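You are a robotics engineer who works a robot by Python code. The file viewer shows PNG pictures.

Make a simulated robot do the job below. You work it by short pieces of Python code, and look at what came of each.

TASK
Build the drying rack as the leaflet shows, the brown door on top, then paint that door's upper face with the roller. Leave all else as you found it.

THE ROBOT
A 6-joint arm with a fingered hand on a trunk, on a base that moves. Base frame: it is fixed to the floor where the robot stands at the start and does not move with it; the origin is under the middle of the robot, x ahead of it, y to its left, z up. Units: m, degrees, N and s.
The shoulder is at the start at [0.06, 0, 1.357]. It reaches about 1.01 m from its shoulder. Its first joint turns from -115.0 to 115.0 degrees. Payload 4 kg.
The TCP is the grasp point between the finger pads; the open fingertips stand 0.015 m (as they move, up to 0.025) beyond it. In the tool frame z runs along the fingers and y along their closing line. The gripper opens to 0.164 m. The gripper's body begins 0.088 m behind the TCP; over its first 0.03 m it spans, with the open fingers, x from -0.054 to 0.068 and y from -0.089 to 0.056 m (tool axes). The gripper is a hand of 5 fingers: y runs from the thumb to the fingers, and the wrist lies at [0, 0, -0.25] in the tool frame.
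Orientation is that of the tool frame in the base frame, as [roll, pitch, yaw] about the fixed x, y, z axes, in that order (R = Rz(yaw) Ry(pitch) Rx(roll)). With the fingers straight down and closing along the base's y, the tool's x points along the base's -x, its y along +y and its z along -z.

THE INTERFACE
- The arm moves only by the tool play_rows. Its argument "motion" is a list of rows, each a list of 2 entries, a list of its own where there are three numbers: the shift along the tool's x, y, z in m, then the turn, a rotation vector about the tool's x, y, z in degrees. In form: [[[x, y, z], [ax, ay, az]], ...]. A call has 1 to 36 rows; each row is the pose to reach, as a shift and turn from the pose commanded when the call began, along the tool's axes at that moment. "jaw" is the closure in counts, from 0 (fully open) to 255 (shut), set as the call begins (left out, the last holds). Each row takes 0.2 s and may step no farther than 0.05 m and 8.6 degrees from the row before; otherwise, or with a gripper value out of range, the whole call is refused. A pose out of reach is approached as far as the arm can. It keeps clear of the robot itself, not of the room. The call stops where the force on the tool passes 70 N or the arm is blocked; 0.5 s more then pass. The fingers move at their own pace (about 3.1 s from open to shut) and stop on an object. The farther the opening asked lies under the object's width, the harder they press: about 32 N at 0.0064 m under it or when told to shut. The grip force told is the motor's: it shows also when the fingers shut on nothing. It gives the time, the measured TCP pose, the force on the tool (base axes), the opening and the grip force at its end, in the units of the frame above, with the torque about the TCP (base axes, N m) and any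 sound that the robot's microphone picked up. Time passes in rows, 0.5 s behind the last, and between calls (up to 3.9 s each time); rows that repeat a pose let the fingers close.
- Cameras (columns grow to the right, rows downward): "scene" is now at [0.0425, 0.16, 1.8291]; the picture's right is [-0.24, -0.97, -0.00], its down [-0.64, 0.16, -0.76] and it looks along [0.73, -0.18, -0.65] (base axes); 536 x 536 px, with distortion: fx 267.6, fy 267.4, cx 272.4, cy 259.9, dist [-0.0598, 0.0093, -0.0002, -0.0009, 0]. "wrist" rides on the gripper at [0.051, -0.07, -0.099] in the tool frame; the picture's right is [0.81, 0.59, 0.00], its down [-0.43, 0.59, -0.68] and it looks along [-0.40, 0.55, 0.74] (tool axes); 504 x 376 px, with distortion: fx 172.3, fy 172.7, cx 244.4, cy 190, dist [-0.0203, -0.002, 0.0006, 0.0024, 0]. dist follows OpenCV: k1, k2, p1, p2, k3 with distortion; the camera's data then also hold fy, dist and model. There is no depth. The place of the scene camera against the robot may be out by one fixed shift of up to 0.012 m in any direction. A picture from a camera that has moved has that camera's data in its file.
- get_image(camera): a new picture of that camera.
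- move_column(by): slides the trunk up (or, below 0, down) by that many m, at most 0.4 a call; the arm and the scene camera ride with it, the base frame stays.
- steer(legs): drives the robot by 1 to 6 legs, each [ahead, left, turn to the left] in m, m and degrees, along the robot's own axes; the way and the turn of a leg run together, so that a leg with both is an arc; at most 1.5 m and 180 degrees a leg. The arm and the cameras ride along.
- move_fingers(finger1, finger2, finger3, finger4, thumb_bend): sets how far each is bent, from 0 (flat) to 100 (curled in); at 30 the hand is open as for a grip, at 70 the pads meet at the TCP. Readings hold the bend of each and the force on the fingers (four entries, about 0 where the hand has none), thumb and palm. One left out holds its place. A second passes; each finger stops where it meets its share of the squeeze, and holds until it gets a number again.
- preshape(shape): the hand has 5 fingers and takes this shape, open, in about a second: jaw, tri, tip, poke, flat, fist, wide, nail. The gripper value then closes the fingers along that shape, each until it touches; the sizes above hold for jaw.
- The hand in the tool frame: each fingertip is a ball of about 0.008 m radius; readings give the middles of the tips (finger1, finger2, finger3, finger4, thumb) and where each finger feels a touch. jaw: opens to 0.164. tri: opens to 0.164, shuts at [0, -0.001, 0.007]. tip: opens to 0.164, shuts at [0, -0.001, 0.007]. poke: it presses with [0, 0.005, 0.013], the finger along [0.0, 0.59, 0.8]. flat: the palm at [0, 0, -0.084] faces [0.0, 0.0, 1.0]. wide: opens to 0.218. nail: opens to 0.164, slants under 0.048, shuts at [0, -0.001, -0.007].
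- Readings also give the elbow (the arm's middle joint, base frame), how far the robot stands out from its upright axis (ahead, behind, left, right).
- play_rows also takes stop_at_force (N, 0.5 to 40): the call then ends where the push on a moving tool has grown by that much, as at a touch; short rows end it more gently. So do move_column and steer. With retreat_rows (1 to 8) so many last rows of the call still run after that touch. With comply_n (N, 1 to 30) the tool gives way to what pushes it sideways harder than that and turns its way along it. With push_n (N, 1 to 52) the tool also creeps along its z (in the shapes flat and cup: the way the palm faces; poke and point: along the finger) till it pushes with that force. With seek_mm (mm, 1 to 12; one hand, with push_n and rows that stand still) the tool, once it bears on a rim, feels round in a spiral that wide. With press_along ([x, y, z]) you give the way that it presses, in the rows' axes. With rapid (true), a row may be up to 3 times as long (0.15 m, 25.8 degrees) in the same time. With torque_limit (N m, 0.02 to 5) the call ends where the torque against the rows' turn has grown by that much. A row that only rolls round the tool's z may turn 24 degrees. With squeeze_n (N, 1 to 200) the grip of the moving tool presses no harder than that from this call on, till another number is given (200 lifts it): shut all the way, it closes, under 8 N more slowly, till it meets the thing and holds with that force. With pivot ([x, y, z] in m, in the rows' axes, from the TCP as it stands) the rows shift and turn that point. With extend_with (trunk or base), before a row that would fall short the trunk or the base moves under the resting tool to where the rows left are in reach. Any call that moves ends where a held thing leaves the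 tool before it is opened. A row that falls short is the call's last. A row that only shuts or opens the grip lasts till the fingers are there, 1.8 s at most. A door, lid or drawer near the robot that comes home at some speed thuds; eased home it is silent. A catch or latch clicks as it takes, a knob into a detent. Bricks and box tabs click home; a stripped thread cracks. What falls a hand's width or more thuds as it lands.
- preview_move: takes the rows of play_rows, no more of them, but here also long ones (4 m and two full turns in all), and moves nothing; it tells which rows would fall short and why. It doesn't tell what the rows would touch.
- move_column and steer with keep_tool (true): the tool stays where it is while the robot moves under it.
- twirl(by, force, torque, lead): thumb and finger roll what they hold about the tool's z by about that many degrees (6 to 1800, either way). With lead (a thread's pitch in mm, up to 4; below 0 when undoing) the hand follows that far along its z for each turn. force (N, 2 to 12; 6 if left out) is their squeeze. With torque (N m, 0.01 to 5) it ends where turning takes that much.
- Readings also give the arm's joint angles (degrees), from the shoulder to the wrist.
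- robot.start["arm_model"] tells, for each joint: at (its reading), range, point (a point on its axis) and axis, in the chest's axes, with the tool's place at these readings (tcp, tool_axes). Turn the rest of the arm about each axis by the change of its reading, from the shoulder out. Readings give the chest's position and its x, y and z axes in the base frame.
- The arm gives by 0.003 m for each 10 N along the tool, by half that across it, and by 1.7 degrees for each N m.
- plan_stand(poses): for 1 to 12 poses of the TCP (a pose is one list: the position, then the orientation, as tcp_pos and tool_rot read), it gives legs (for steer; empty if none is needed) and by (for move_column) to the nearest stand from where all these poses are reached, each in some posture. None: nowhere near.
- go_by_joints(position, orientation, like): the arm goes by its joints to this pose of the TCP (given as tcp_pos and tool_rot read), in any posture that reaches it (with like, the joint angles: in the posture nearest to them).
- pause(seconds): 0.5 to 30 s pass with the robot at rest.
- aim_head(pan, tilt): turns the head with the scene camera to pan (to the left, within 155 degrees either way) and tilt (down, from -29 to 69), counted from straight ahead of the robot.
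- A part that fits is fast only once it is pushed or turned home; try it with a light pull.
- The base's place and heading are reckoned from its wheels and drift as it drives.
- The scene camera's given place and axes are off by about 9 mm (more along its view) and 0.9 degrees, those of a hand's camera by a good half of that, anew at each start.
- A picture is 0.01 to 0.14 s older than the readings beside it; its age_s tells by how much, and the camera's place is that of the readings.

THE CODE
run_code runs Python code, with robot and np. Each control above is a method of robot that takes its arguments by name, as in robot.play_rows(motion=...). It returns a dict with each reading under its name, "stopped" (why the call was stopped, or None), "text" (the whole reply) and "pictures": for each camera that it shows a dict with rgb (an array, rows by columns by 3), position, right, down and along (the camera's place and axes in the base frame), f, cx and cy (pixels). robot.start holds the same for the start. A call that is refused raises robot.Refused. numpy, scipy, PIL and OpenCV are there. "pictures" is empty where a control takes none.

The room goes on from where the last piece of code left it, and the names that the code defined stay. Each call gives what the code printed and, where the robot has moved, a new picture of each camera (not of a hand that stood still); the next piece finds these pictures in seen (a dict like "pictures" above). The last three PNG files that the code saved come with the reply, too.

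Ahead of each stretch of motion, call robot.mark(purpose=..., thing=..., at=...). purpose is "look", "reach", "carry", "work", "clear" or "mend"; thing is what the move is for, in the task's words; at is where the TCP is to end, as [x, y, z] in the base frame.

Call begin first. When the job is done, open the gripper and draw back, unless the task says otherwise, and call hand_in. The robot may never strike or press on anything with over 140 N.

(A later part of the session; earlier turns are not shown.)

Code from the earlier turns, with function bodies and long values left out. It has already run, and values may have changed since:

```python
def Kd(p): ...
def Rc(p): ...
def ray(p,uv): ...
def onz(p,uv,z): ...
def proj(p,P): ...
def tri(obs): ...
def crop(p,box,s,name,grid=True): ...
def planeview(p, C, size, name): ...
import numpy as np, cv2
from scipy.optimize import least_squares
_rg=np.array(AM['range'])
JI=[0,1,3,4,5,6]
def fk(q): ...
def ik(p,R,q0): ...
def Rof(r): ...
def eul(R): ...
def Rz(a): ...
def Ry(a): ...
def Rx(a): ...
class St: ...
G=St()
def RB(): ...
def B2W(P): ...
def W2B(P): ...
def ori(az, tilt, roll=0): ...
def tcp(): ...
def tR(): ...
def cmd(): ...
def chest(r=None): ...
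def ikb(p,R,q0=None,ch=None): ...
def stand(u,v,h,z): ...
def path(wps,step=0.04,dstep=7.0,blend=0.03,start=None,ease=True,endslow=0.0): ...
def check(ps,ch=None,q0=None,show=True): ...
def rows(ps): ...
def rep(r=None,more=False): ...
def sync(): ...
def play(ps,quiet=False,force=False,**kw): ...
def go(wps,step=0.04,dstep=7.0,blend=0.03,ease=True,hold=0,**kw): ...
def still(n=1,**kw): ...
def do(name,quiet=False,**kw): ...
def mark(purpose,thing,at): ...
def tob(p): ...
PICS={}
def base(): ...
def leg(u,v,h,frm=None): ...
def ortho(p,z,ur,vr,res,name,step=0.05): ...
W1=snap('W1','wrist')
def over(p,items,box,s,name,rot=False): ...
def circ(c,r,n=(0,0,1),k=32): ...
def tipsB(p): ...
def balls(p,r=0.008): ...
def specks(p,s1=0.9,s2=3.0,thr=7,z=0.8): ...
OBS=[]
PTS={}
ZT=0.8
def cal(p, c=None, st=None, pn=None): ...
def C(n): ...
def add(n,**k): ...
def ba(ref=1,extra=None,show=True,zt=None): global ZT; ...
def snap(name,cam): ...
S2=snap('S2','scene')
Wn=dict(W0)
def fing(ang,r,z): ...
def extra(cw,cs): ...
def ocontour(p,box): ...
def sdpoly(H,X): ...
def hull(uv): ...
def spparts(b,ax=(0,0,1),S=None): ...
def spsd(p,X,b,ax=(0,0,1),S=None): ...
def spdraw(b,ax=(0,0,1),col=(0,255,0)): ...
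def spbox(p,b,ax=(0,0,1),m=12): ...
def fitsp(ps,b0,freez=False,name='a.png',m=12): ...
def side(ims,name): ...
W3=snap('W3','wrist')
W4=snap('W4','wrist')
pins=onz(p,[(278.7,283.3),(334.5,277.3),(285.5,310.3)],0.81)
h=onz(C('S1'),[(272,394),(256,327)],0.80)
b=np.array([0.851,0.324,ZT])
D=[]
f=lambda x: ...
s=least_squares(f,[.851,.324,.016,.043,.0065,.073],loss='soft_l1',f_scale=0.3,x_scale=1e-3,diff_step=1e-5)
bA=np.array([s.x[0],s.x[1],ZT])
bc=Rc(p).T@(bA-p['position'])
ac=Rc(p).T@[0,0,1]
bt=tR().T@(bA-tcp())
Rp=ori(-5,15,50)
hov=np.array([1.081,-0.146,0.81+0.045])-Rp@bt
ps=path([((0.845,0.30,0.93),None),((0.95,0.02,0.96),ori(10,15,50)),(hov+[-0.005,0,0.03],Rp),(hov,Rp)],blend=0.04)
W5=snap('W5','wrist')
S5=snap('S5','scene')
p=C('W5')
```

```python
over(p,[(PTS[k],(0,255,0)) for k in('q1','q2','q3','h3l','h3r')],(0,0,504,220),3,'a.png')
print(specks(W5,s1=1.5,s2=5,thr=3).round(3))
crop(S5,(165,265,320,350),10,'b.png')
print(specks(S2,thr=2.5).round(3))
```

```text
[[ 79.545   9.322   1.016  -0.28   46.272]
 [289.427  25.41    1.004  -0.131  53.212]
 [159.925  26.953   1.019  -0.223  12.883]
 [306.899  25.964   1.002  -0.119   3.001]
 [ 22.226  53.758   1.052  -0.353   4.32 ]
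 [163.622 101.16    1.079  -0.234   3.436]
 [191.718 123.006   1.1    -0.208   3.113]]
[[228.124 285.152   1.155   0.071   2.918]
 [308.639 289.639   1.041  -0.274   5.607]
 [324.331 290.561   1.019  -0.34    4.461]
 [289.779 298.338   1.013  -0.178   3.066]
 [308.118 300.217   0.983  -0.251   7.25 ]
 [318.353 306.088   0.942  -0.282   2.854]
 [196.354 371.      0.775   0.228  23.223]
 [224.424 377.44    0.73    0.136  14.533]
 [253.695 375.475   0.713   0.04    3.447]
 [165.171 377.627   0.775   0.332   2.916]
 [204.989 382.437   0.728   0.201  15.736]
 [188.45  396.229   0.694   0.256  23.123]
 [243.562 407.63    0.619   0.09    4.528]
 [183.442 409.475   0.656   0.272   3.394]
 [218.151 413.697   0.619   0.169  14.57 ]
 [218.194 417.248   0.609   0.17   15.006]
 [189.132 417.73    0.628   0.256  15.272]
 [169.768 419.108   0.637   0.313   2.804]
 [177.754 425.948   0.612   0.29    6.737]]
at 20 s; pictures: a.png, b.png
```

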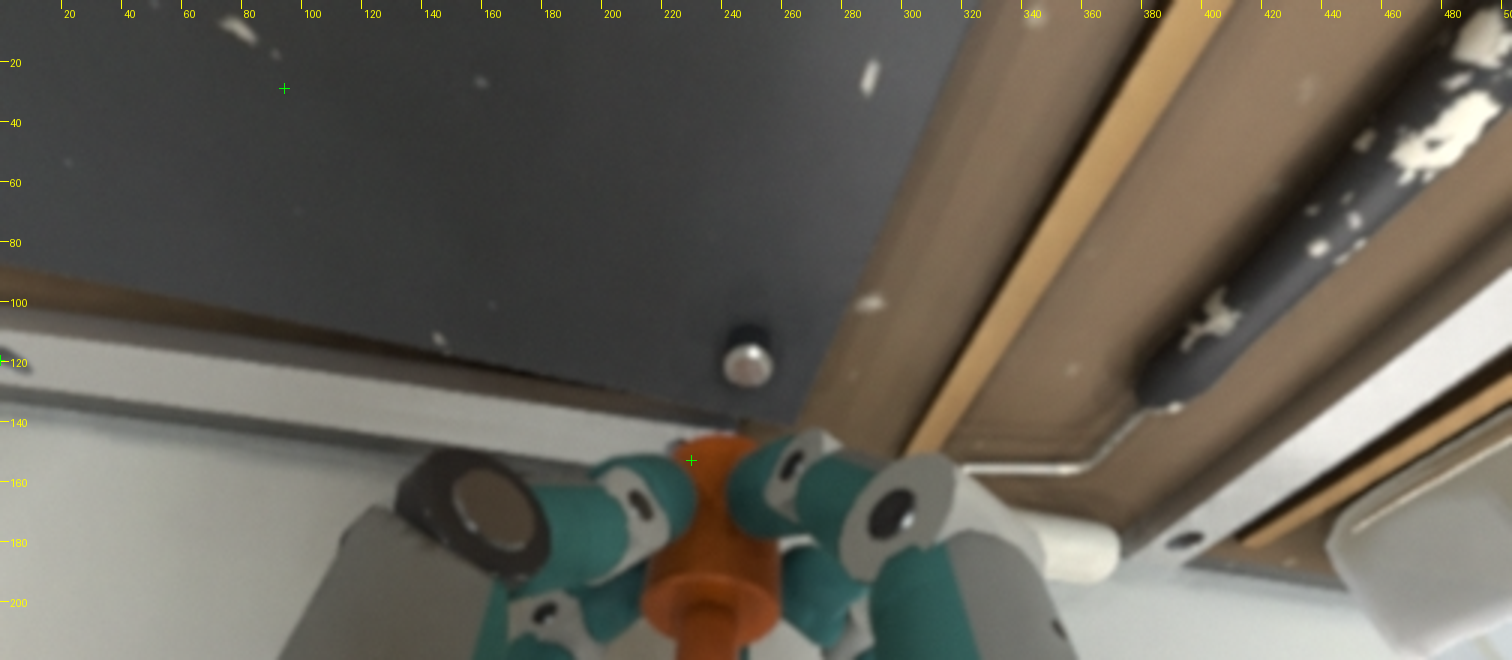

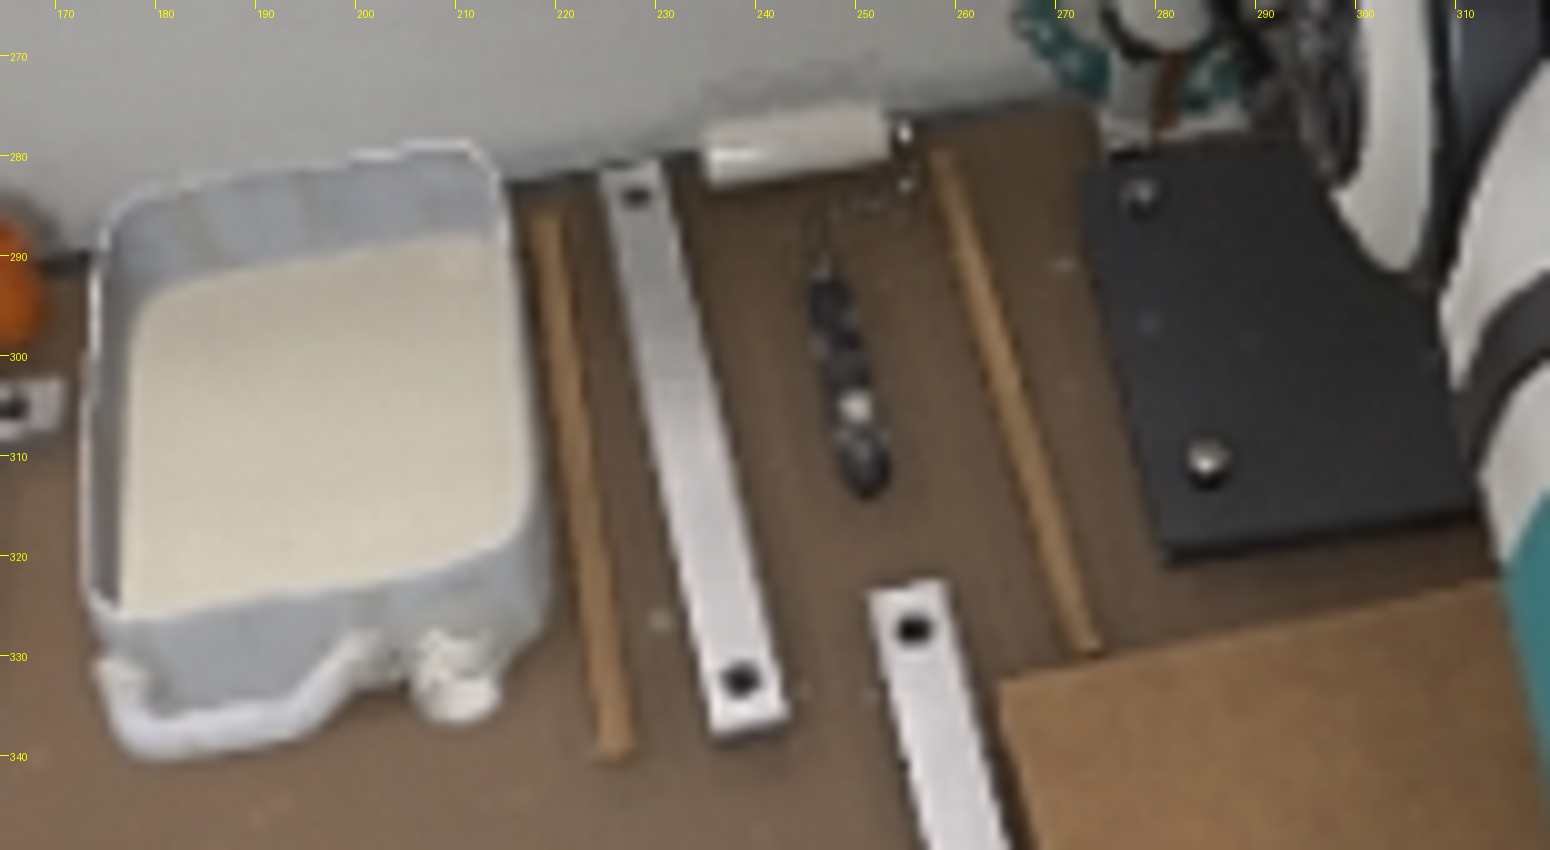

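```python
add('W5',q1=(79.5,9.3),q4=(289.4,25.4),t16=(289.6,100.5),h2f=(394.5,179.7),q5=(145.7,112.7),pFL=(248.5,122.3))
add('S5',q4=(279.5,296.7),t16=(270.8,290.9),h2f=(228.1,283.8),pFL=(278.6,283.2),pNL=(285.2,310.2),h2n=(238.6,332.3),h1f=(255.8,327.3))
add('S2',q4=(279.7,296.7),t16=(271,290.8),q5=(299,278.7))
add('S0',q4=(254.5,281.2),t16=(247,278),h2f=(211.3,275.8))
def autospeck(n,thr=4,tol=2.0):
    sp=specks(PICS[n],thr=thr) if PICS[n]['cam']=='scene' else specks(PICS[n],s1=1.3,s2=4.5,thr=thr); k=[]
    if len(sp)==0: return k
    for nm in [a for a in PTS if a[0] in 'tq']:
        e=proj(C(n),PTS[nm])[0]; d=np.linalg.norm(sp[:,:2]-e,axis=1)
        if d.min()<tol: add(n,**{nm:sp[d.argmin(),:2]}); k.append(nm)
    return k
print(autospeck('S5'))
ba(extra=extra)
for k in('pFL','pNL','pFR','q1','q4','q5','h2f','h2n','h1f','h1n'): print(k,PTS[k])
p=C('W5'); print('foot',p['position']+Rc(p)@bc,Rc(p)@ac)
for z in(0.805,0.81,0.815): print(onz(p,(248.5,122.3),z))
```

```text
['t1', 't2', 't3', 't4', 't5', 't6', 't10']
wrist [ 3.3 -3.1  5.6] [-0.05  1.08 -0.2 ] sd [0.4 1.4 2.5] scene [ 2.8  4.3 -2.8] [-0.59 -0.3  -0.8 ] ZT 0.7914 +- 0.0025 {0: array([-0.8, -3.4, -0.2])}
S0 37 rms 0.26 []
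S1 16 rms 0.21 []
S2 26 rms 0.12 []
S5 14 rms 0.14 []
W0 7 rms 0.25 []
W1 18 rms 0.19 []
W2 10 rms 0.19 []
W3 10 rms 0.13 []
W5 6 rms 0.06 []
pFL [ 1.071  -0.1415  0.8202]
pNL [ 0.917  -0.1296  0.8257]
pFR [ 1.0483 -0.3971  0.8227]
q1 [ 1.0157 -0.2623  0.8103]
q4 [ 1.0026 -0.1286  0.8115]
q5 [ 1.089  -0.2423  0.8077]
h2f [1.1291 0.0747 0.8061]
h2n [0.8715 0.0643 0.8048]
h1f [ 0.8746 -0.0028  0.8107]
h1n [ 0.6188 -0.0056  0.806 ]
foot [ 1.0802 -0.1449  0.8555] [-0.0025 -0.0038  1.    ]
[[ 1.082  -0.1401  0.805 ]]
[[ 1.0784 -0.1406  0.81  ]]
[[ 1.0748 -0.141   0.815 ]]
at 20 s; pictures: none, as the robot has not moved
```

```python
def foot(p): return p['position']+Rc(p)@bc
d=PTS['pFL']+[0,0,0.016]-foot(C('W5')); print(d)
mark('carry','spacer',cmd()[0]+d)
go([(cmd()[0]+d,None)],step=0.015)
W6=snap('W6','wrist'); p=C('W6')
print(foot(p)); print(specks(W6,s1=1.5,s2=5,thr=3).round(3))
over(p,[(PTS[k],(0,255,0)) for k in('pFL','q1','q4','q5','t16')]+[(circ(PTS['pFL'],0.0065),(255,0,0))],(130,60,330,200),7,'a.png')
```

```text
[-0.0092  0.0034 -0.0193]
t 21.0 tcp [ 1.0699 -0.1436  0.8705] d [-0.  -1.5  0.4] F [-0.9  0.   0. ] T [0. 0. 0.] w 0.0239 gf 17.7 ff [16.2, 16.2, 18.1, 17.9, 17.8, 0.0] stop None
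    touch: [[0.0146, -0.0043, 0.0069], [0.0092, 0.0139, 0.0063], [-0.0101, 0.0135, 0.0063], [-0.0151, -0.0038, 0.006], [0.0003, -0.0145, 0.0078]]
    joints allow a turn about the tool's z of: [220.0, -120.0]
[ 1.072  -0.143   0.8366]
[[ 34.495  26.77    1.016  -0.304   5.278]
 [340.766  29.448   0.988  -0.1    21.12 ]
 [ 64.434  35.184   1.019  -0.284  42.737]
 [148.257  52.623   1.022  -0.226  11.374]
 [282.4    51.923   1.006  -0.132  50.402]
 [  9.092  76.5     1.056  -0.359   3.691]
 [138.091 132.146   1.1    -0.261  20.406]]
at 21 s; pictures: scene, wrist, a.png
```

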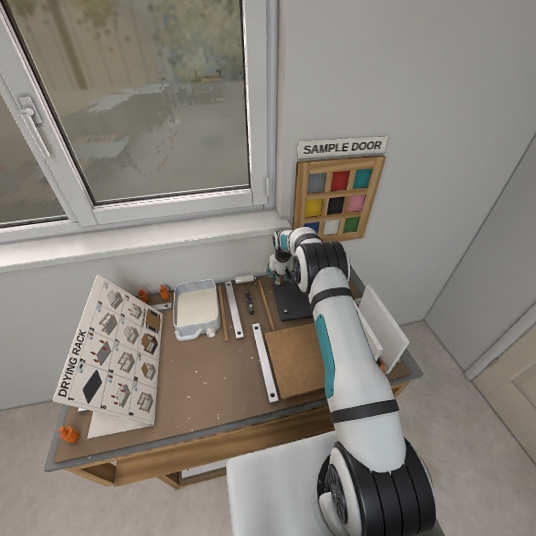

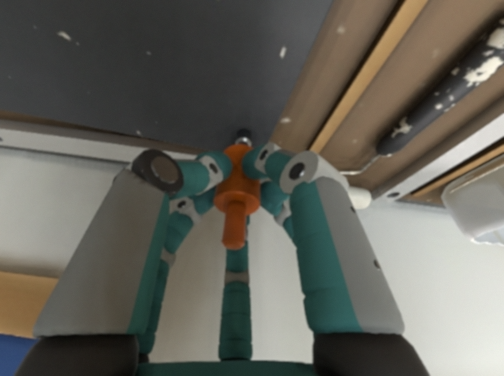

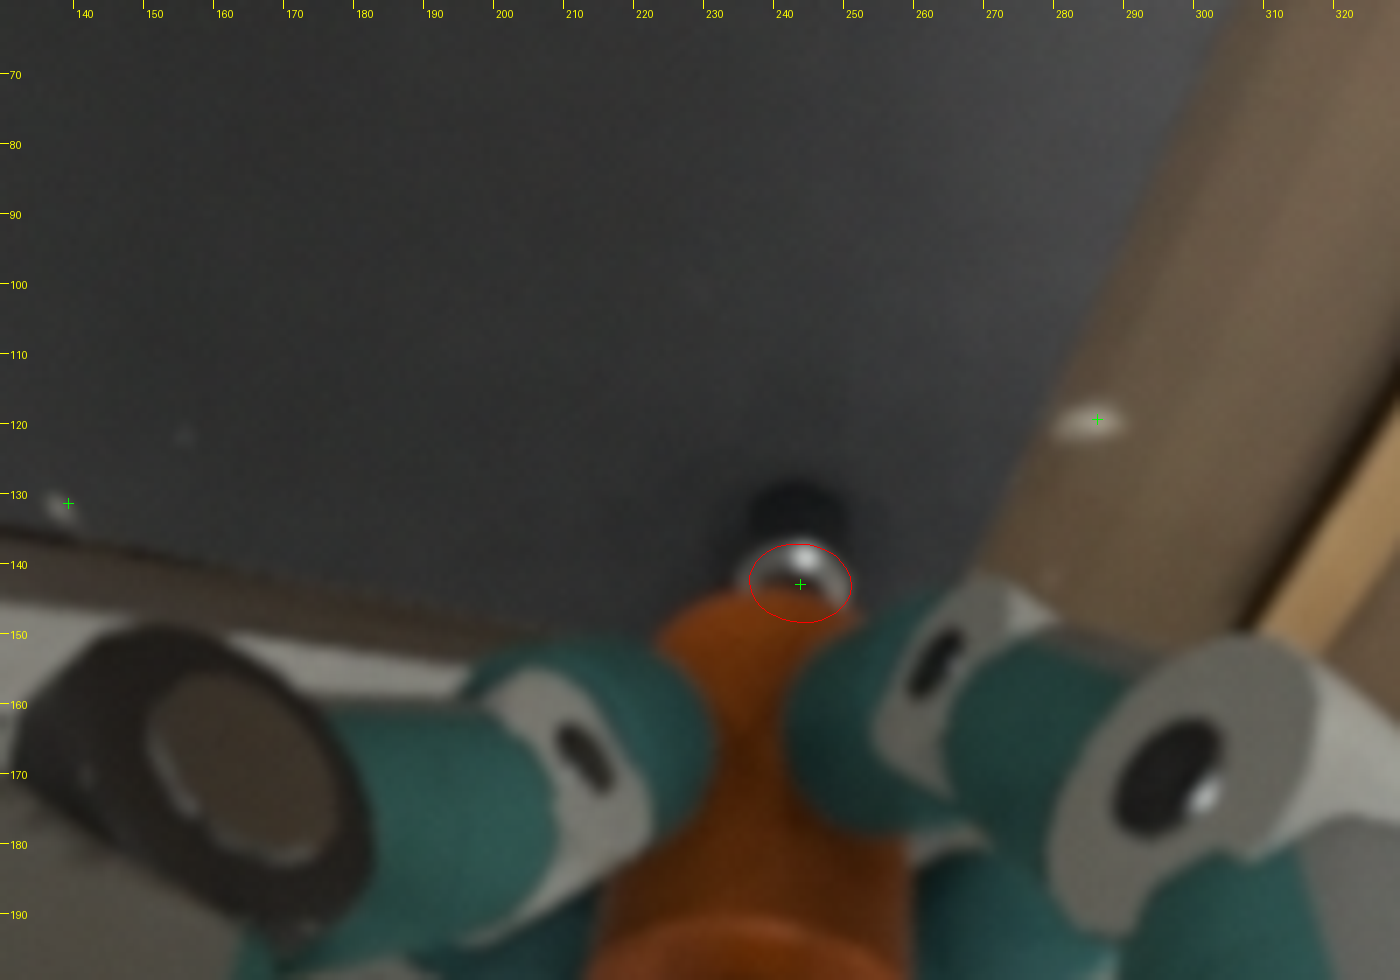

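```python
c0=cmd()[0]+[-0.0015,0.0005,0]; z0=tcp()[2]
mark('work','spacer',c0+[0,0,-0.028])
go([(c0+[0,0,-0.008],None),(c0+[0,0,-0.032],None)],step=0.003,blend=0.002,ease=False,stop_at_force=4)
W7=snap('W7','wrist'); p=C('W7'); print(foot(p),tcp()[2]-z0)
crop(W7,(170,90,310,260),6,'a.png')
```

```text
t 23.8 tcp [ 1.068  -0.1423  0.8442] d [-0.3 -0.7  6.1] F [ 1.2 -0.3  1.9] T [ 0.03 -0.   -0.02] w 0.024 gf 17.9 ff [16.8, 16.9, 18.2, 18.9, 17.8, 0.1] stop stopped in row 11: the force on the tool changed by as much as was asked; the commanded pose now lies on the row's line, as far along as the tool got
    touch: [[0.0155, -0.0054, 0.0088], [0.0099, 0.0136, 0.0052], [-0.0103, 0.0142, 0.0063], [-0.0148, -0.0033, 0.0067], [0.0001, -0.0145, 0.0067]]
    joints allow a turn about the tool's z of: [220.0, -120.0]
    stopped in row 11: the force on the tool changed by as much as was asked; the commanded pose now lies on the row's line, as far along as the tool got
[ 1.0689 -0.1421  0.811 ] -0.0263000000000001
at 24 s; pictures: scene, wrist, a.png
```

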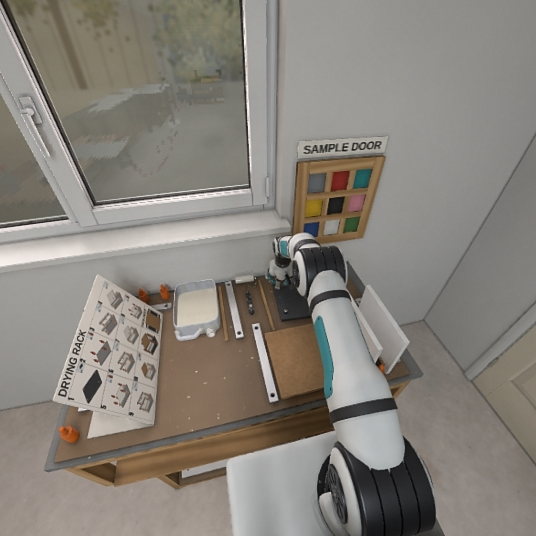

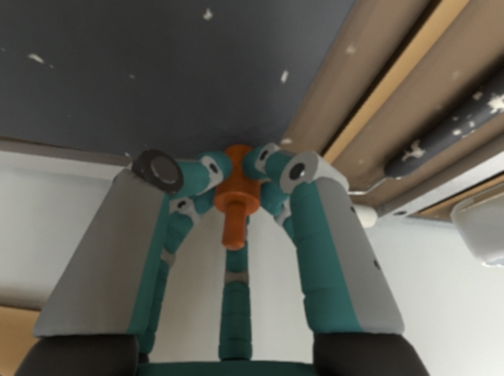

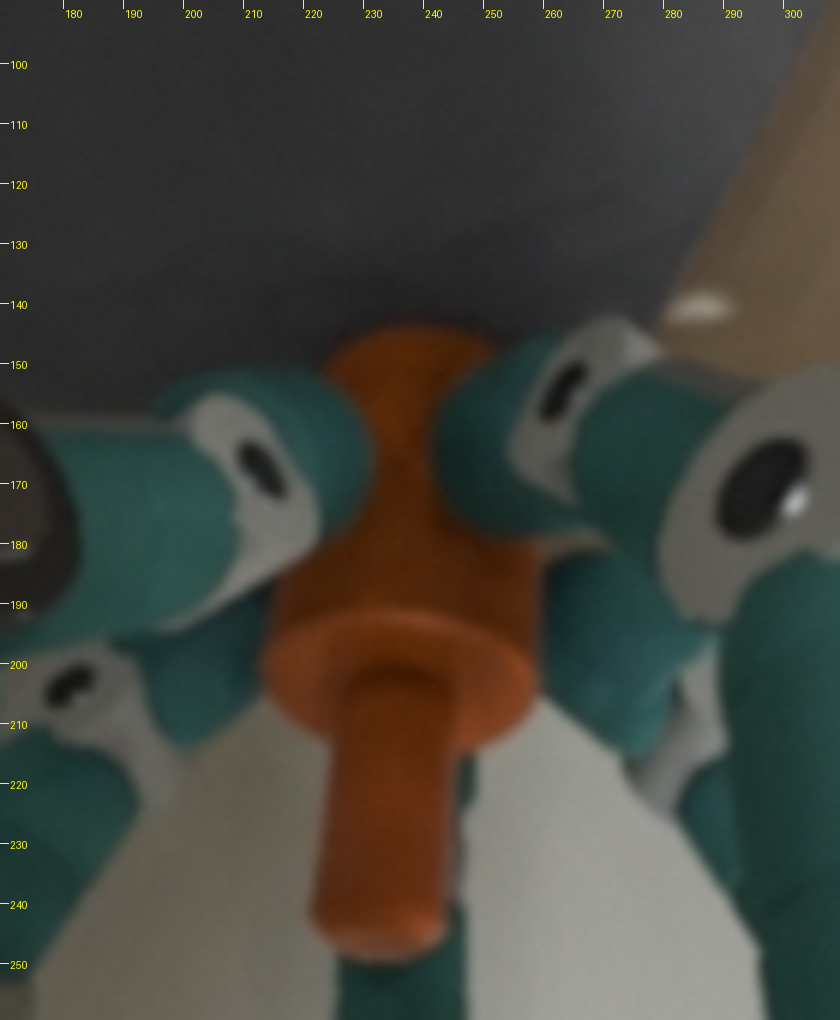

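```python
c0=cmd()[0]
go([(c0+[0,0,-0.009],None)],step=0.002,ease=False,stop_at_force=14)
W8=snap('W8','wrist'); p=C('W8'); print(foot(p))
side([crop(W7,(190,120,300,260),5,'x.png'),crop(W8,(190,120,300,260),5,'x.png')],'a.png')
import os; os.remove('x.png')
```

```text
t 25.3 tcp [ 1.0678 -0.1432  0.8434] d [-0.2 -0.9  8.2] F [-0.8  0.  13.5] T [-0.05  0.19 -0.01] w 0.0234 gf 18.1 ff [18.7, 18.4, 19.5, 19.6, 20.4, 0.0] stop None
    touch: [[0.015, -0.0045, 0.0085], [0.009, 0.0151, 0.0057], [-0.0107, 0.0151, 0.0062], [-0.0147, -0.0028, 0.0061], [-0.0004, -0.0134, 0.0076]]
    joints allow a turn about the tool's z of: [220.0, -120.0]
[ 1.0704 -0.1419  0.8092]
at 25 s; pictures: scene, wrist, a.png
```

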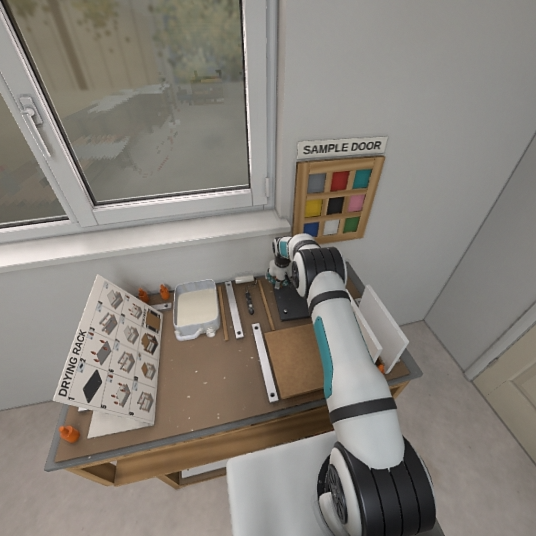

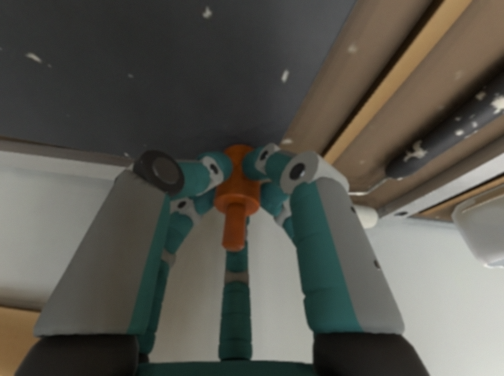

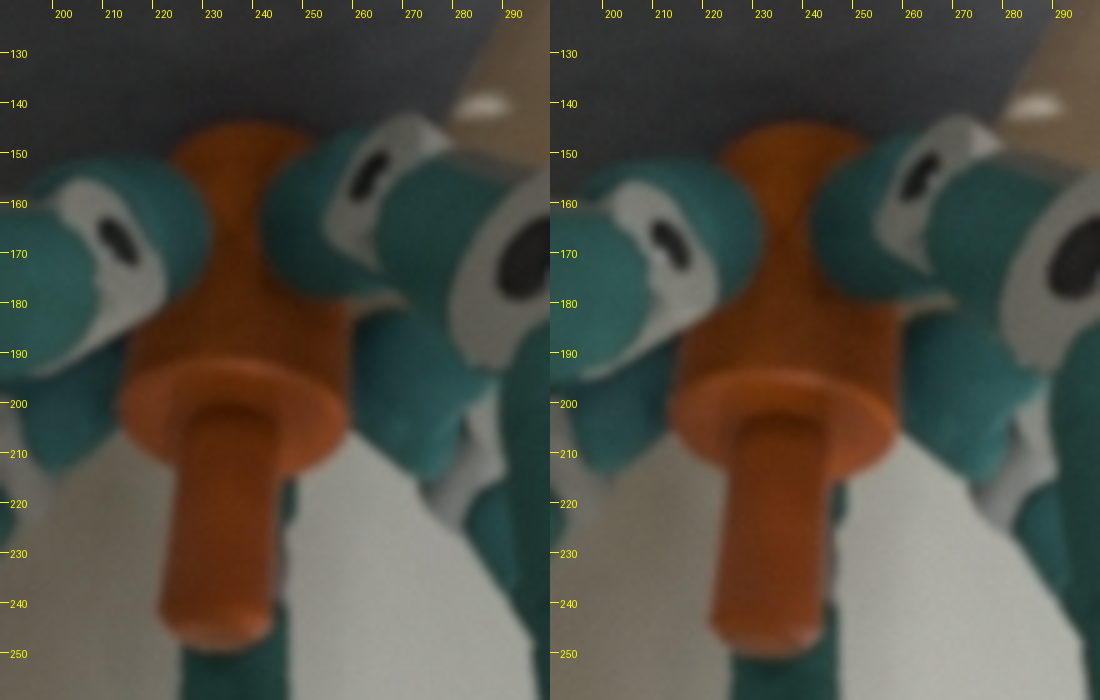

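```python
G.cp=B2W(c0+[0,0,-0.009]); G.cR=RB()@Rp
src=open('lib2.py').read()
i=src.index('def play('); j=src.index('def go(')
new=src[i:j].replace(" or np.linalg.norm(G.cp-r['tcp_pos'])>0.008","")
exec(new); open('lib2.py','w').write(src[:i]+new+src[j:])
q=cal(Wn)
def onplane(p,uv,P0,n):
    r=ray(p,uv); t=((np.array(P0)-p['position'])@n)/(r@n); return p['position']+r*t[:,None]
for nm,ang,sg,obs in(('f1',108,1,[(373.5,131.5),(340,144),(297,170.5),(355,68.7),(293,124),(264,155)]),('th',180,-1,[(81,130),(108,139),(165.5,170),(105.7,67.3),(179.7,137.7),(213,167.5)])):
    er=fing(ang,1,0); n=fing(ang+90*sg,1,0)
    for w in(0.009,0.011,0.013):
        X=onplane(q,obs,n*w,n); print(nm,w,np.c_[X@er,X[:,2]].round(4).tolist())
er=fing(-108,1,0); n=fing(-18-180,1,0)
for w in(0.009,0.011): X=onplane(q,[(123,222),(152,212),(181,203.5),(140,266)],n*w,n); print('f4',np.c_[X@er,X[:,2]].round(4).tolist())
```

```text
f1 0.009 [[0.0762, -0.0506], [0.0686, -0.0459], [0.0529, -0.042], [0.088, -0.0185], [0.0596, -0.0127], [0.0389, -0.0128]]
f1 0.011 [[0.0759, -0.0528], [0.0688, -0.0484], [0.0538, -0.0447], [0.0871, -0.0224], [0.0602, -0.0168], [0.0406, -0.017]]
f1 0.013 [[0.0756, -0.055], [0.0689, -0.0508], [0.0548, -0.0473], [0.0862, -0.0263], [0.0608, -0.021], [0.0423, -0.0212]]
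th 0.009 [[0.0761, -0.0506], [0.071, -0.0473], [0.053, -0.0421], [0.0879, -0.02], [0.0544, -0.0188], [0.0322, -0.0167]]
th 0.011 [[0.0757, -0.0525], [0.0708, -0.0493], [0.0536, -0.0444], [0.0869, -0.0233], [0.0549, -0.0222], [0.0337, -0.0202]]
th 0.013 [[0.0753, -0.0544], [0.0706, -0.0514], [0.0543, -0.0467], [0.0859, -0.0266], [0.0555, -0.0256], [0.0353, -0.0236]]
f4 [[0.0844, -0.0161], [0.0604, -0.0128], [0.0372, -0.0111], [0.0503, -0.0528]]
f4 [[0.0812, -0.0183], [0.0579, -0.015], [0.0353, -0.0134], [0.048, -0.0539]]
at 25 s; pictures: none, as the robot has not moved
```

```python
crop(S5,(90,200,310,320),6,'a.png'); crop(W1,(120,160,330,330),6,'b.png'); crop(W5,(0,130,504,376),3,'c.png')
```

```text
at 25 s; pictures: a.png, b.png, c.png
```

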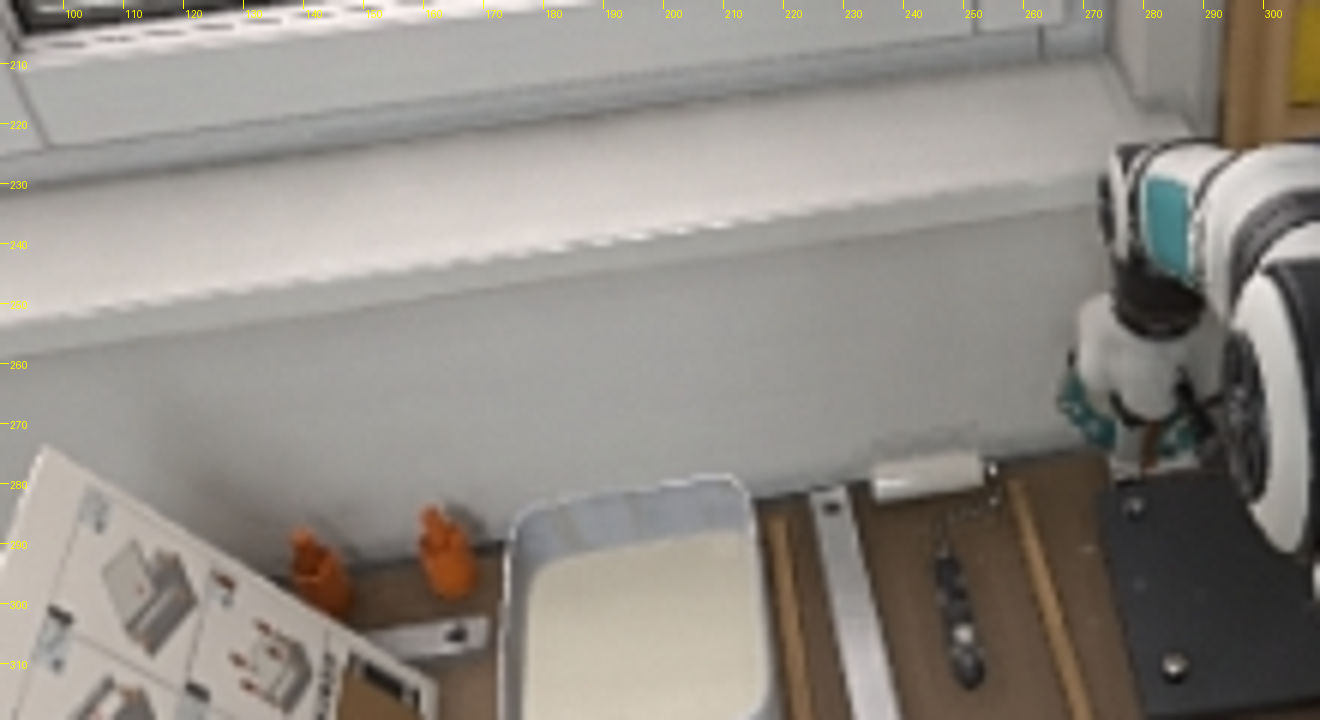

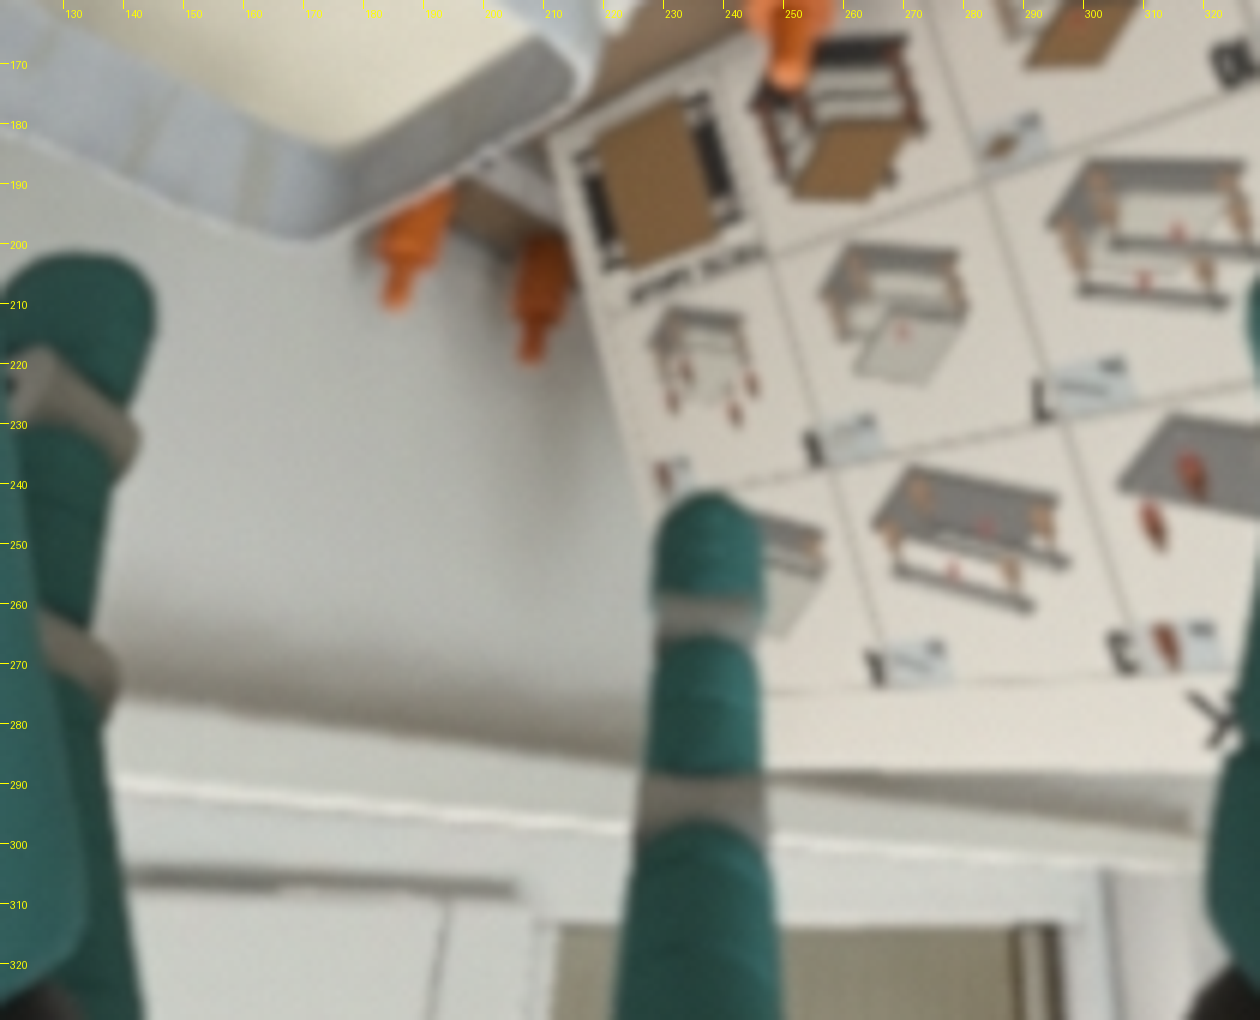

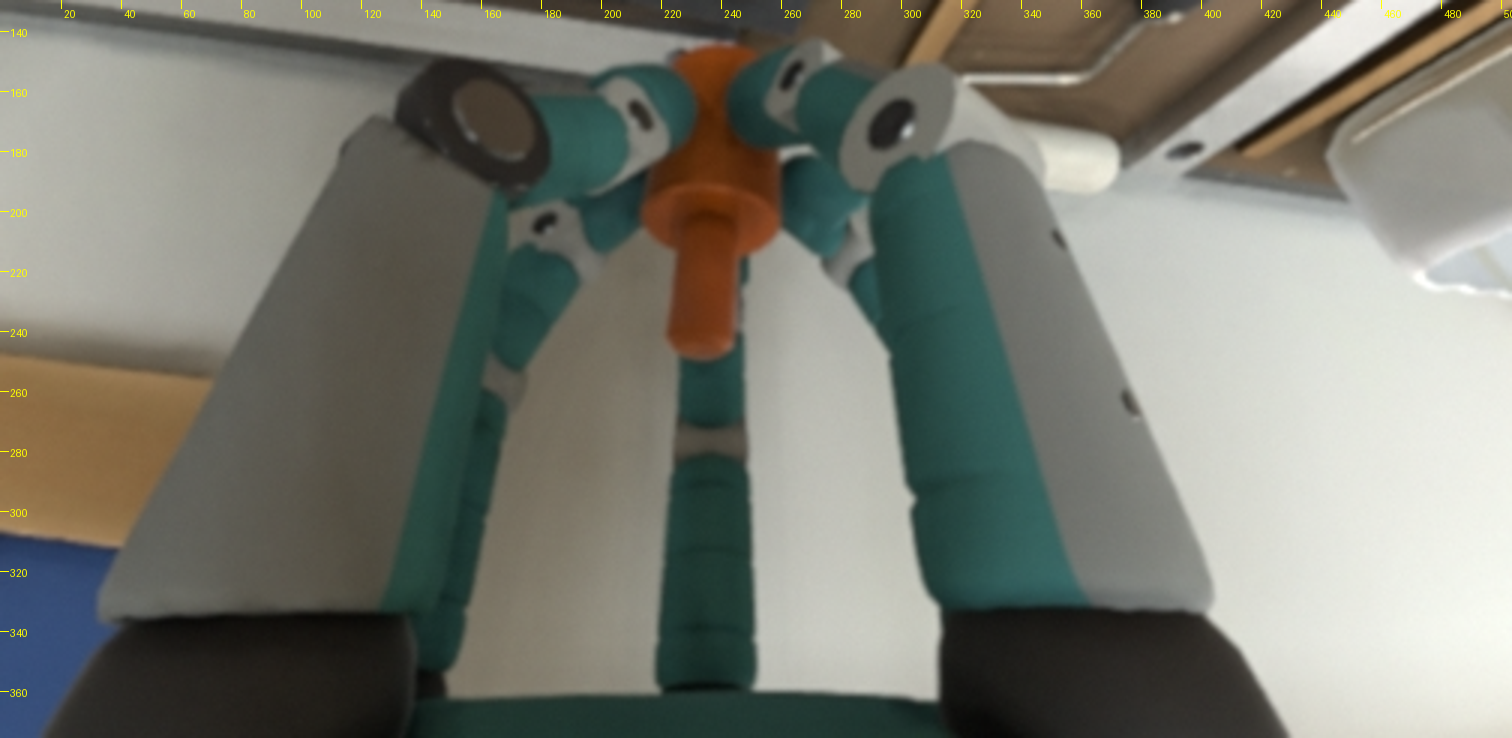

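```python
def line_uz(obs):
    A=[];b=[]
    for n,uv in obs:
        p=C(n); r=ray(p,uv)[0]; d=np.array([r[0],r[2]]); d/=np.linalg.norm(d); nn=np.array([-d[1],d[0]]); A.append(nn); b.append(nn@p['position'][[0,2]])
    return np.linalg.lstsq(np.array(A),np.array(b),rcond=None)[0]
print('sill top',line_uz([('S5',(190,240)),('W1',(180,293.7))]),'sill bottom',line_uz([('S5',(190,245)),('W1',(180,281))]))
print('bench back edge',onz(C('W5'),[(100,146),(420,196)],ZT), onz(C('S5'),[(216,282.3),(265,275)],ZT))
print('board bottom',line_uz([('W5',(30,250)),('S2',(300,247))]),line_uz([('W5',(30,250)),('S2',(350,239))]))
add('W1',Ktop=(208,218.8),Jtop=(185.4,209.8),lbB=(210,181),trBL=(168,199),h5r=(200.7,186.5)); add('S5',Ktop=(139.5,288.7),Jtop=(161.6,284.7),lbB=(162.5,313.5),h5r=(165.7,305.3),Itop=(62.5,428.3)); add('S0',Ktop=(138.8,287.3),h5r=(161.5,297.8),Itop=(96.3,395.2),lbB=(159.5,305))
add('W2',Ktop=(185.3,238))
ba(extra=extra,show=False)
for k in('Jtop','Ktop','lbB','lbT','lfT','h5r','Itop'): print(k,PTS[k])
print(onz(C('S5'),(62.5,428.3),ZT+0.073))
print('tray rim',tri([(C('W1'),(168,199)),(C('S5'),(176.5,284))]),tri([(C('W1'),(109,171)),(C('S5'),(212,279))]))
```

```text
sill top [1.1145 1.0825] sill bottom [1.1215 1.0547]
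bench back edge [[ 1.1681 -0.3338  0.7914]
 [ 1.1731  0.1772  0.7914]] [[ 1.1664  0.1277  0.7914]
 [ 1.1631 -0.1004  0.7914]]
board bottom [1.163  0.9324] [1.1703 0.9314]
Jtop [1.1254 0.3457 0.8655]
Ktop [1.1255 0.4341 0.8624]
lbB [1.0412 0.3575 0.7869]
lbT [1.0385 0.5065 1.0515]
lfT [0.6131 0.5065 1.057 ]
h5r [1.0613 0.3409 0.809 ]
Itop [0.6345 0.5962 0.8459]
[[0.6264 0.5844 0.8644]]
tray rim (array([1.1324, 0.2885, 0.8524]), [array([0.1, 0. ]), array([ 0.1, -0. ])]) (array([1.1309, 0.1363, 0.8503]), [array([1.5, 0.8]), array([ 0.8, -0.1])])
at 25 s; pictures: none, as the robot has not moved
```

```python
lib=r'''
FA=[108,36,-36,-108,180]
_tr=[0.008,0.020,0.044,0.090,0.117]
_kn=np.array([[0.044,-0.041],[0.053,-0.043],[0.069,-0.047],[0.076,-0.051],[0.086,-0.063]])
_di=np.array([[0.027,-0.014],[0.038,-0.014],[0.059,-0.015],[0.087,-0.019],[0.107,-0.037]])
_ti=np.array([[0.012,0.004],[0.024,0.004],[0.048,0.004],[0.094,0.004],[0.120,-0.015]])
def seg(a,b,r0,r1=None,d=0.008):
    a=np.array(a,float);b=np.array(b,float);n=max(2,int(np.linalg.norm(b-a)/d)+1);t=np.linspace(0,1,n)[:,None]
    return np.c_[a+(b-a)*t,r0+((r0 if r1 is None else r1)-r0)*t]
_HC={}
def handS(rad):
    rad=tuple(np.broadcast_to(np.round(rad,4),5))
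    if rad in _HC: return _HC[rad]
    S=[];N=[]
    def ad(s,n): S.append(s);N.extend([n]*len(s))
    for i,(a,r) in enumerate(zip(FA,rad)):
        g=lambda T:fing(a,np.interp(r,_tr,T[:,0]),np.interp(r,_tr,T[:,1]))
        ad(seg(fing(a,0.044,-0.125),fing(a,0.044,-0.09),0.014),'palm'); ad(seg(fing(a,0.044,-0.09),g(_kn),0.012),'prox%d'%i); ad(seg(g(_kn),g(_di),0.012,0.011),'mid%d'%i); ad(seg(g(_di),g(_ti),0.011,0.0105),'tip%d'%i)
    ad(np.array([[0,0,-0.128,0.044]]),'palm')
    ad(seg([0,0,-0.14],[0,0,-0.21],0.04,d=0.015),'neck'); ad(seg([0,0,-0.22],[0,0,-0.25],0.048,0.055,d=0.015),'wrist')
    ad(seg([0.025,-0.034,-0.13],[0.055,-0.076,-0.108],0.011),'cam'); ad(np.array([[0.055,-0.076,-0.107,0.021]]),'cam')
    _HC[rad]=(np.concatenate(S),np.array(N)); return _HC[rad]
ENV={}
def box(lo,hi): lo=np.array(lo,float);hi=np.array(hi,float); return ('b',(lo+hi)/2,(hi-lo)/2,np.eye(3))
def obox(c,size,R): return ('b',np.array(c,float),np.array(size)/2,R)
def sdf(o,P):
    if o[0]=='b':
        q=np.abs((P-o[1])@o[3])-o[2]; return np.linalg.norm(np.maximum(q,0),axis=1)+np.minimum(q.max(1),0)
    b=o[1]; rr=np.hypot(P[:,0]-b[0],P[:,1]-b[1]); out=[]
    for R_,H in((0.0162,0.045),(0.0065,0.074)):
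        q=np.c_[rr-R_,np.abs(P[:,2]-b[2]-H/2)-H/2]; out.append(np.linalg.norm(np.maximum(q,0),axis=1)+np.minimum(q.max(1),0))
    return np.min(out,0)
def spc(u,v,z): return ('s',np.array([u,v,z],float))
def armS(q,ch):
    c,A=ch; pts=fk(q)[2]@A.T+c
    return np.r_[seg(pts[1],pts[2],0.062,d=0.03),seg(pts[2],pts[2],0.075),seg(pts[3],pts[4],0.055,0.048,d=0.02)]
def clr(p,R,rad,q=None,ch=None,skip=(),held=None,top=3):
    S,N=handS(rad); S=np.c_[S[:,:3]@R.T+p,S[:,3]]
    if held is not None: S=np.r_[S,np.c_[held[:,:3]@R.T+p,held[:,3]]]; N=np.r_[N,['held']*len(held)]
    if q is not None: A=armS(q,ch or chest()); S=np.r_[S,A]; N=np.r_[N,['arm']*len(A)]
    out=[]
    for k,o in ENV.items():
        if k in skip: continue
        d=sdf(o,S[:,:3])-S[:,3]; i=d.argmin(); out.append((round(float(d[i])*1000,1),k,str(N[i])))
    return sorted(out)[:top]
def pcheck(ps,rad,ch=None,q0=None,skip=(),held=None,top=4):
    Q,E=check(ps,ch,q0); best={}
    for i,((p,R),q) in enumerate(zip(ps,Q)):
        for d,k,n in clr(p,R,rad,q,ch,skip,held,top=6):
            if k not in best or d<best[k][0]: best[k]=(d,k,n,i)
    print('  clear',sorted(best.values())[:top]); return Q
def qmargin(q): return min(min(q[i]-_rg[i,0],_rg[i,1]-q[i]) for i in JI)
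def heldsp(bt,at): return np.r_[seg(bt+at*0.012,bt+at*0.035,0.017),seg(bt+at*0.04,bt+at*0.068,0.007)]
'''
exec(lib); open('lib5.py','w').write(lib)
ZT=0.7914
ENV.update(table=box((0.562,-0.53,0.75),(1.17,0.645,ZT)),wall=box((1.183,-1.4,0),(1.5,2,2)),sill=box((1.113,-0.17,1.05),(1.3,1.5,1.085)),board=box((1.16,-0.6,0.93),(1.3,-0.17,1.35)),
 leaflet=obox((0.826,0.434,0.921),(0.43,0.006,0.308),Rx(-29.6)),tray=box((0.89,0.122,ZT),(1.15,0.298,0.857)),
 plate=obox((0.984,-0.266,0.8005),(0.2,0.31,0.018),Rz(-4.5)),brown=box((0.593,-0.229,ZT),(0.835,-0.03,0.828)),
 door1=box((0.598,-0.334,ZT),(0.843,-0.314,0.988)),door2=box((0.598,-0.421,ZT),(0.843,-0.401,0.988)),
 b1=box((0.598,-0.021,ZT),(0.897,0.011,0.807)),b2=box((0.85,0.05,ZT),(1.15,0.09,0.807)),b3=box((1.11,-0.44,ZT),(1.142,-0.14,0.807)),b4=box((0.62,-0.475,ZT),(0.92,-0.443,0.807)),b5=box((1.045,0.32,ZT),(1.078,0.62,0.807)),b6=box((0.705,0.555,ZT),(1.005,0.59,0.807)),
 roller=box((0.95,-0.045,ZT),(1.16,0.04,0.825)),
 B=spc(0.825,-0.28,ZT),C=spc(0.727,-0.272,ZT),D=spc(0.652,-0.277,ZT),E=spc(0.60,-0.368,ZT),F=spc(0.67,-0.368,ZT),I=spc(0.627,0.585,ZT),J=spc(1.1254,0.3457,ZT),K=spc(1.1255,0.434,ZT),FL1=spc(1.0695,-0.142,0.81))
def search(pt,rad,ch,azs,tilts,rolls,skip=(),h=0.030,top=6,cap=15):
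    out=[]
    for az in azs:
        for t in tilts:
            for ro in rolls:
                R=ori(az,t,ro); p=np.array(pt)+[0,0,h]-R[:,2]*0.007
                c=clr(p,R,rad,skip=skip,top=1)[0]
                out.append((min(c[0],cap)-0.05*t-0.01*abs(ro-40),az,t,ro,p,R))
    out.sort(key=lambda x:-x[0]); res=[]
    for s,az,t,ro,p,R in out[:150]:
        q,e=ikb(p,R,[0,60,0,60,0,40,-90+ro],ch)
        if e<1 and qmargin(q)>8 and q[3]>25:
            res.append((az,t,ro)); print(az,t,ro,q.round(0),clr(p,R,rad,q,ch,skip))
            if len(res)>=top: break
    return res
Z=1.207
print('J'); search((1.1254,0.3457,ZT),0.034,stand(0.26,0.22,0,Z),range(-20,41,10),(20,25,30),range(-40,100,10),skip=('J','table'))
print('K'); search((1.1255,0.434,ZT),0.034,stand(0.26,0.22,0,Z+0.0),range(20,81,10),(25,30,35,40),range(-60,100,10),skip=('J','K','table'))
print('NR'); search((0.897,-0.39,0.81),0.034,stand(0.26,-0.28,0,Z+0.05),range(-180,180,30),(5,10,15,20),range(-180,180,15),skip=('plate','table'))
```

```text
J
-20 30 70 [-14.  78.   0.  47. -30.  33. -14.] [(-4.1, 'tray', 'prox4'), (-3.8, 'b5', 'tip0'), (-0.5, 'leaflet', 'prox0')]
-20 20 70 [-12.  87.   0.  26. -14.  50. -31.] [(-4.7, 'tray', 'mid4'), (1.2, 'b5', 'tip0'), (4.9, 'K', 'prox1')]
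-20 25 70 [-13.  81.   0.  39. -21.  40. -23.] [(-4.6, 'tray', 'prox4'), (-1.9, 'b5', 'tip0'), (3.0, 'leaflet', 'prox0')]
-20 30 60 [-14.  78.   0.  47. -30.  33.  -4.] [(-4.7, 'tray', 'mid3'), (-2.4, 'b5', 'mid0'), (1.5, 'leaflet', 'prox0')]
-20 25 -10 [-13.  81.   0.  39. -21.  40.  57.] [(-5.0, 'tray', 'mid2'), (-1.6, 'leaflet', 'cam'), (0.1, 'b5', 'tip4')]
-20 25 60 [-13.  81.   0.  39. -21.  40. -13.] [(-5.7, 'tray', 'mid3'), (0.8, 'b5', 'tip0'), (2.6, 'K', 'prox1')]
K
50 30 70 [  -9.   87.    0.   30.   28.   44. -128.] [(0.3, 'leaflet', 'palm'), (2.8, 'b5', 'mid0'), (4.3, 'tray', 'cam')]
40 25 60 [-11.  87.   0.  28.  17.  44. -99.] [(-0.2, 'b5', 'tip0'), (-0.0, 'leaflet', 'palm'), (3.7, 'wall', 'prox3')]
50 30 0 [ -9.  87.   0.  30.  28.  44. -58.] [(-0.0, 'leaflet', 'palm'), (3.9, 'b5', 'mid4'), (6.2, 'wall', 'prox2')]
40 25 40 [-11.  87.   0.  28.  17.  44. -79.] [(-1.1, 'leaflet', 'prox0'), (-0.7, 'b5', 'tip0'), (9.1, 'wall', 'prox3')]
50 30 80 [  -9.   87.    0.   30.   28.   44. -138.] [(-0.5, 'leaflet', 'prox1'), (3.6, 'b5', 'tip1'), (9.0, 'tray', 'cam')]
50 30 10 [ -9.  87.   0.  30.  28.  44. -68.] [(-0.9, 'leaflet', 'prox0'), (3.1, 'b5', 'tip0'), (10.2, 'wall', 'prox2')]
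NR
-150 5 60 [ 9. 61.  0. 81. -5. 42. 84.] [(15.4, 'door2', 'mid2'), (22.4, 'door1', 'prox3'), (31.6, 'b4', 'tip1')]
-150 10 60 [ 8. 64.  0. 76. -8. 48. 88.] [(17.7, 'door2', 'mid2'), (20.0, 'door1', 'prox3'), (31.3, 'b4', 'tip1')]
-180 5 90 [10. 62.  0. 80. -1. 43. 81.] [(16.8, 'door2', 'mid2'), (24.7, 'door1', 'prox3'), (30.2, 'b4', 'tip1')]
-150 15 60 [  7.  67.   0.  71. -11.  55.  90.] [(18.2, 'door1', 'prox3'), (19.9, 'door2', 'tip3'), (31.0, 'b4', 'tip1')]
-180 10 90 [10. 65.  0. 73. -2. 51. 81.] [(17.6, 'door2', 'mid3'), (25.0, 'door1', 'prox3'), (28.5, 'b4', 'tip1')]
-150 20 60 [  6.  70.   0.  65. -13.  62.  92.] [(17.3, 'door1', 'prox3'), (20.8, 'door2', 'tip3'), (30.7, 'b4', 'tip1')]
at 25 s; pictures: none, as the robot has not moved
```

```python
print('J'); search((1.1254,0.3457,ZT),0.023,stand(0.26,0.25,0,Z),range(-20,41,10),(18,22,25),range(-40,100,10),skip=('J','table'),h=0.062,top=4)
print('K'); search((1.1255,0.434,ZT),0.023,stand(0.26,0.30,0,Z+0.0),range(20,81,10),(20,25,30),range(-60,100,10),skip=('J','K','table'),h=0.062,top=4)
for k in 'BCD':
    print(k); search(ENV[k][1],0.023,stand(0.25,-0.08,0,Z),range(-120,-59,15),(15,20,25),range(-60,100,10),skip=(k,'table'),h=0.062,top=3)
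```

```text
J
-20 25 60 [-11.  75.   0.  46. -20.  39. -16.] [(14.0, 'tray', 'mid4'), (15.2, 'wall', 'prox2'), (19.1, 'leaflet', 'prox0')]
-10 25 50 [ -9.  73.   0.  50. -14.  34. -20.] [(12.0, 'tray', 'mid4'), (16.7, 'wall', 'prox2'), (20.6, 'leaflet', 'prox0')]
-20 22 60 [-10.  77.   0.  41. -16.  44. -20.] [(11.9, 'wall', 'prox2'), (13.7, 'tray', 'tip3'), (18.7, 'sill', 'neck')]
-10 22 50 [ -9.  75.   0.  45. -11.  40. -24.] [(11.7, 'tray', 'tip3'), (13.2, 'wall', 'prox2'), (21.4, 'sill', 'neck')]
K
50 30 50 [  -3.   79.    0.   41.   32.   44. -117.] [(9.8, 'wall', 'prox3'), (10.5, 'leaflet', 'palm'), (12.5, 'sill', 'wrist')]
50 30 40 [  -3.   79.    0.   41.   32.   44. -107.] [(8.0, 'leaflet', 'prox0'), (11.2, 'wall', 'prox3'), (12.5, 'sill', 'wrist')]
40 25 50 [ -5.  78.   0.  41.  21.  43. -98.] [(7.4, 'leaflet', 'prox0'), (11.6, 'wall', 'prox3'), (13.0, 'sill', 'wrist')]
50 30 60 [  -3.   79.    0.   41.   32.   44. -127.] [(7.5, 'leaflet', 'prox1'), (9.9, 'wall', 'prox3'), (12.5, 'sill', 'wrist')]
B
-90 25 70 [ 10.  48.   0. 102. -47.  35.  50.] [(2.3, 'door1', 'mid2'), (16.1, 'brown', 'tip0'), (41.2, 'C', 'mid4')]
-90 25 0 [ 10.  48.   0. 102. 133. -35. -60.] [(2.1, 'door1', 'mid2'), (16.1, 'brown', 'tip4'), (40.4, 'C', 'mid3')]
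-105 25 10 [ 10.  51.   0.  96. -38.  43. 116.] [(0.9, 'door1', 'mid1'), (16.3, 'brown', 'tip4'), (41.5, 'plate', 'tip0')]
C
-90 25 0 [ 11.  40.   0. 121. -61.  28. 136.] [(10.1, 'door1', 'mid1'), (12.5, 'brown', 'tip4'), (26.8, 'D', 'mid3')]
-90 25 70 [ 11.  40.   0. 121. -61.  28.  66.] [(9.4, 'door1', 'mid2'), (12.5, 'brown', 'tip0'), (27.9, 'D', 'mid4')]
-105 25 90 [ 11.  42.   0. 116. -48.  34.  47.] [(9.0, 'door1', 'mid3'), (13.1, 'brown', 'tip0'), (28.2, 'D', 'mid4')]
D
-90 25 0 [ 15.  35.   0. 133. -79.  25. 152.] [(5.1, 'door1', 'mid1'), (14.5, 'brown', 'tip4'), (21.5, 'C', 'mid0')]
-90 25 70 [ 14.  35.   0. 133. -79.  25.  82.] [(4.4, 'door1', 'mid2'), (14.5, 'brown', 'tip0'), (20.6, 'C', 'mid1')]
-105 25 90 [ 14.  37.   0. 128. -60.  29.  58.] [(4.0, 'door1', 'mid3'), (15.1, 'brown', 'tip0'), (19.5, 'C', 'mid1')]
at 25 s; pictures: none, as the robot has not moved
```

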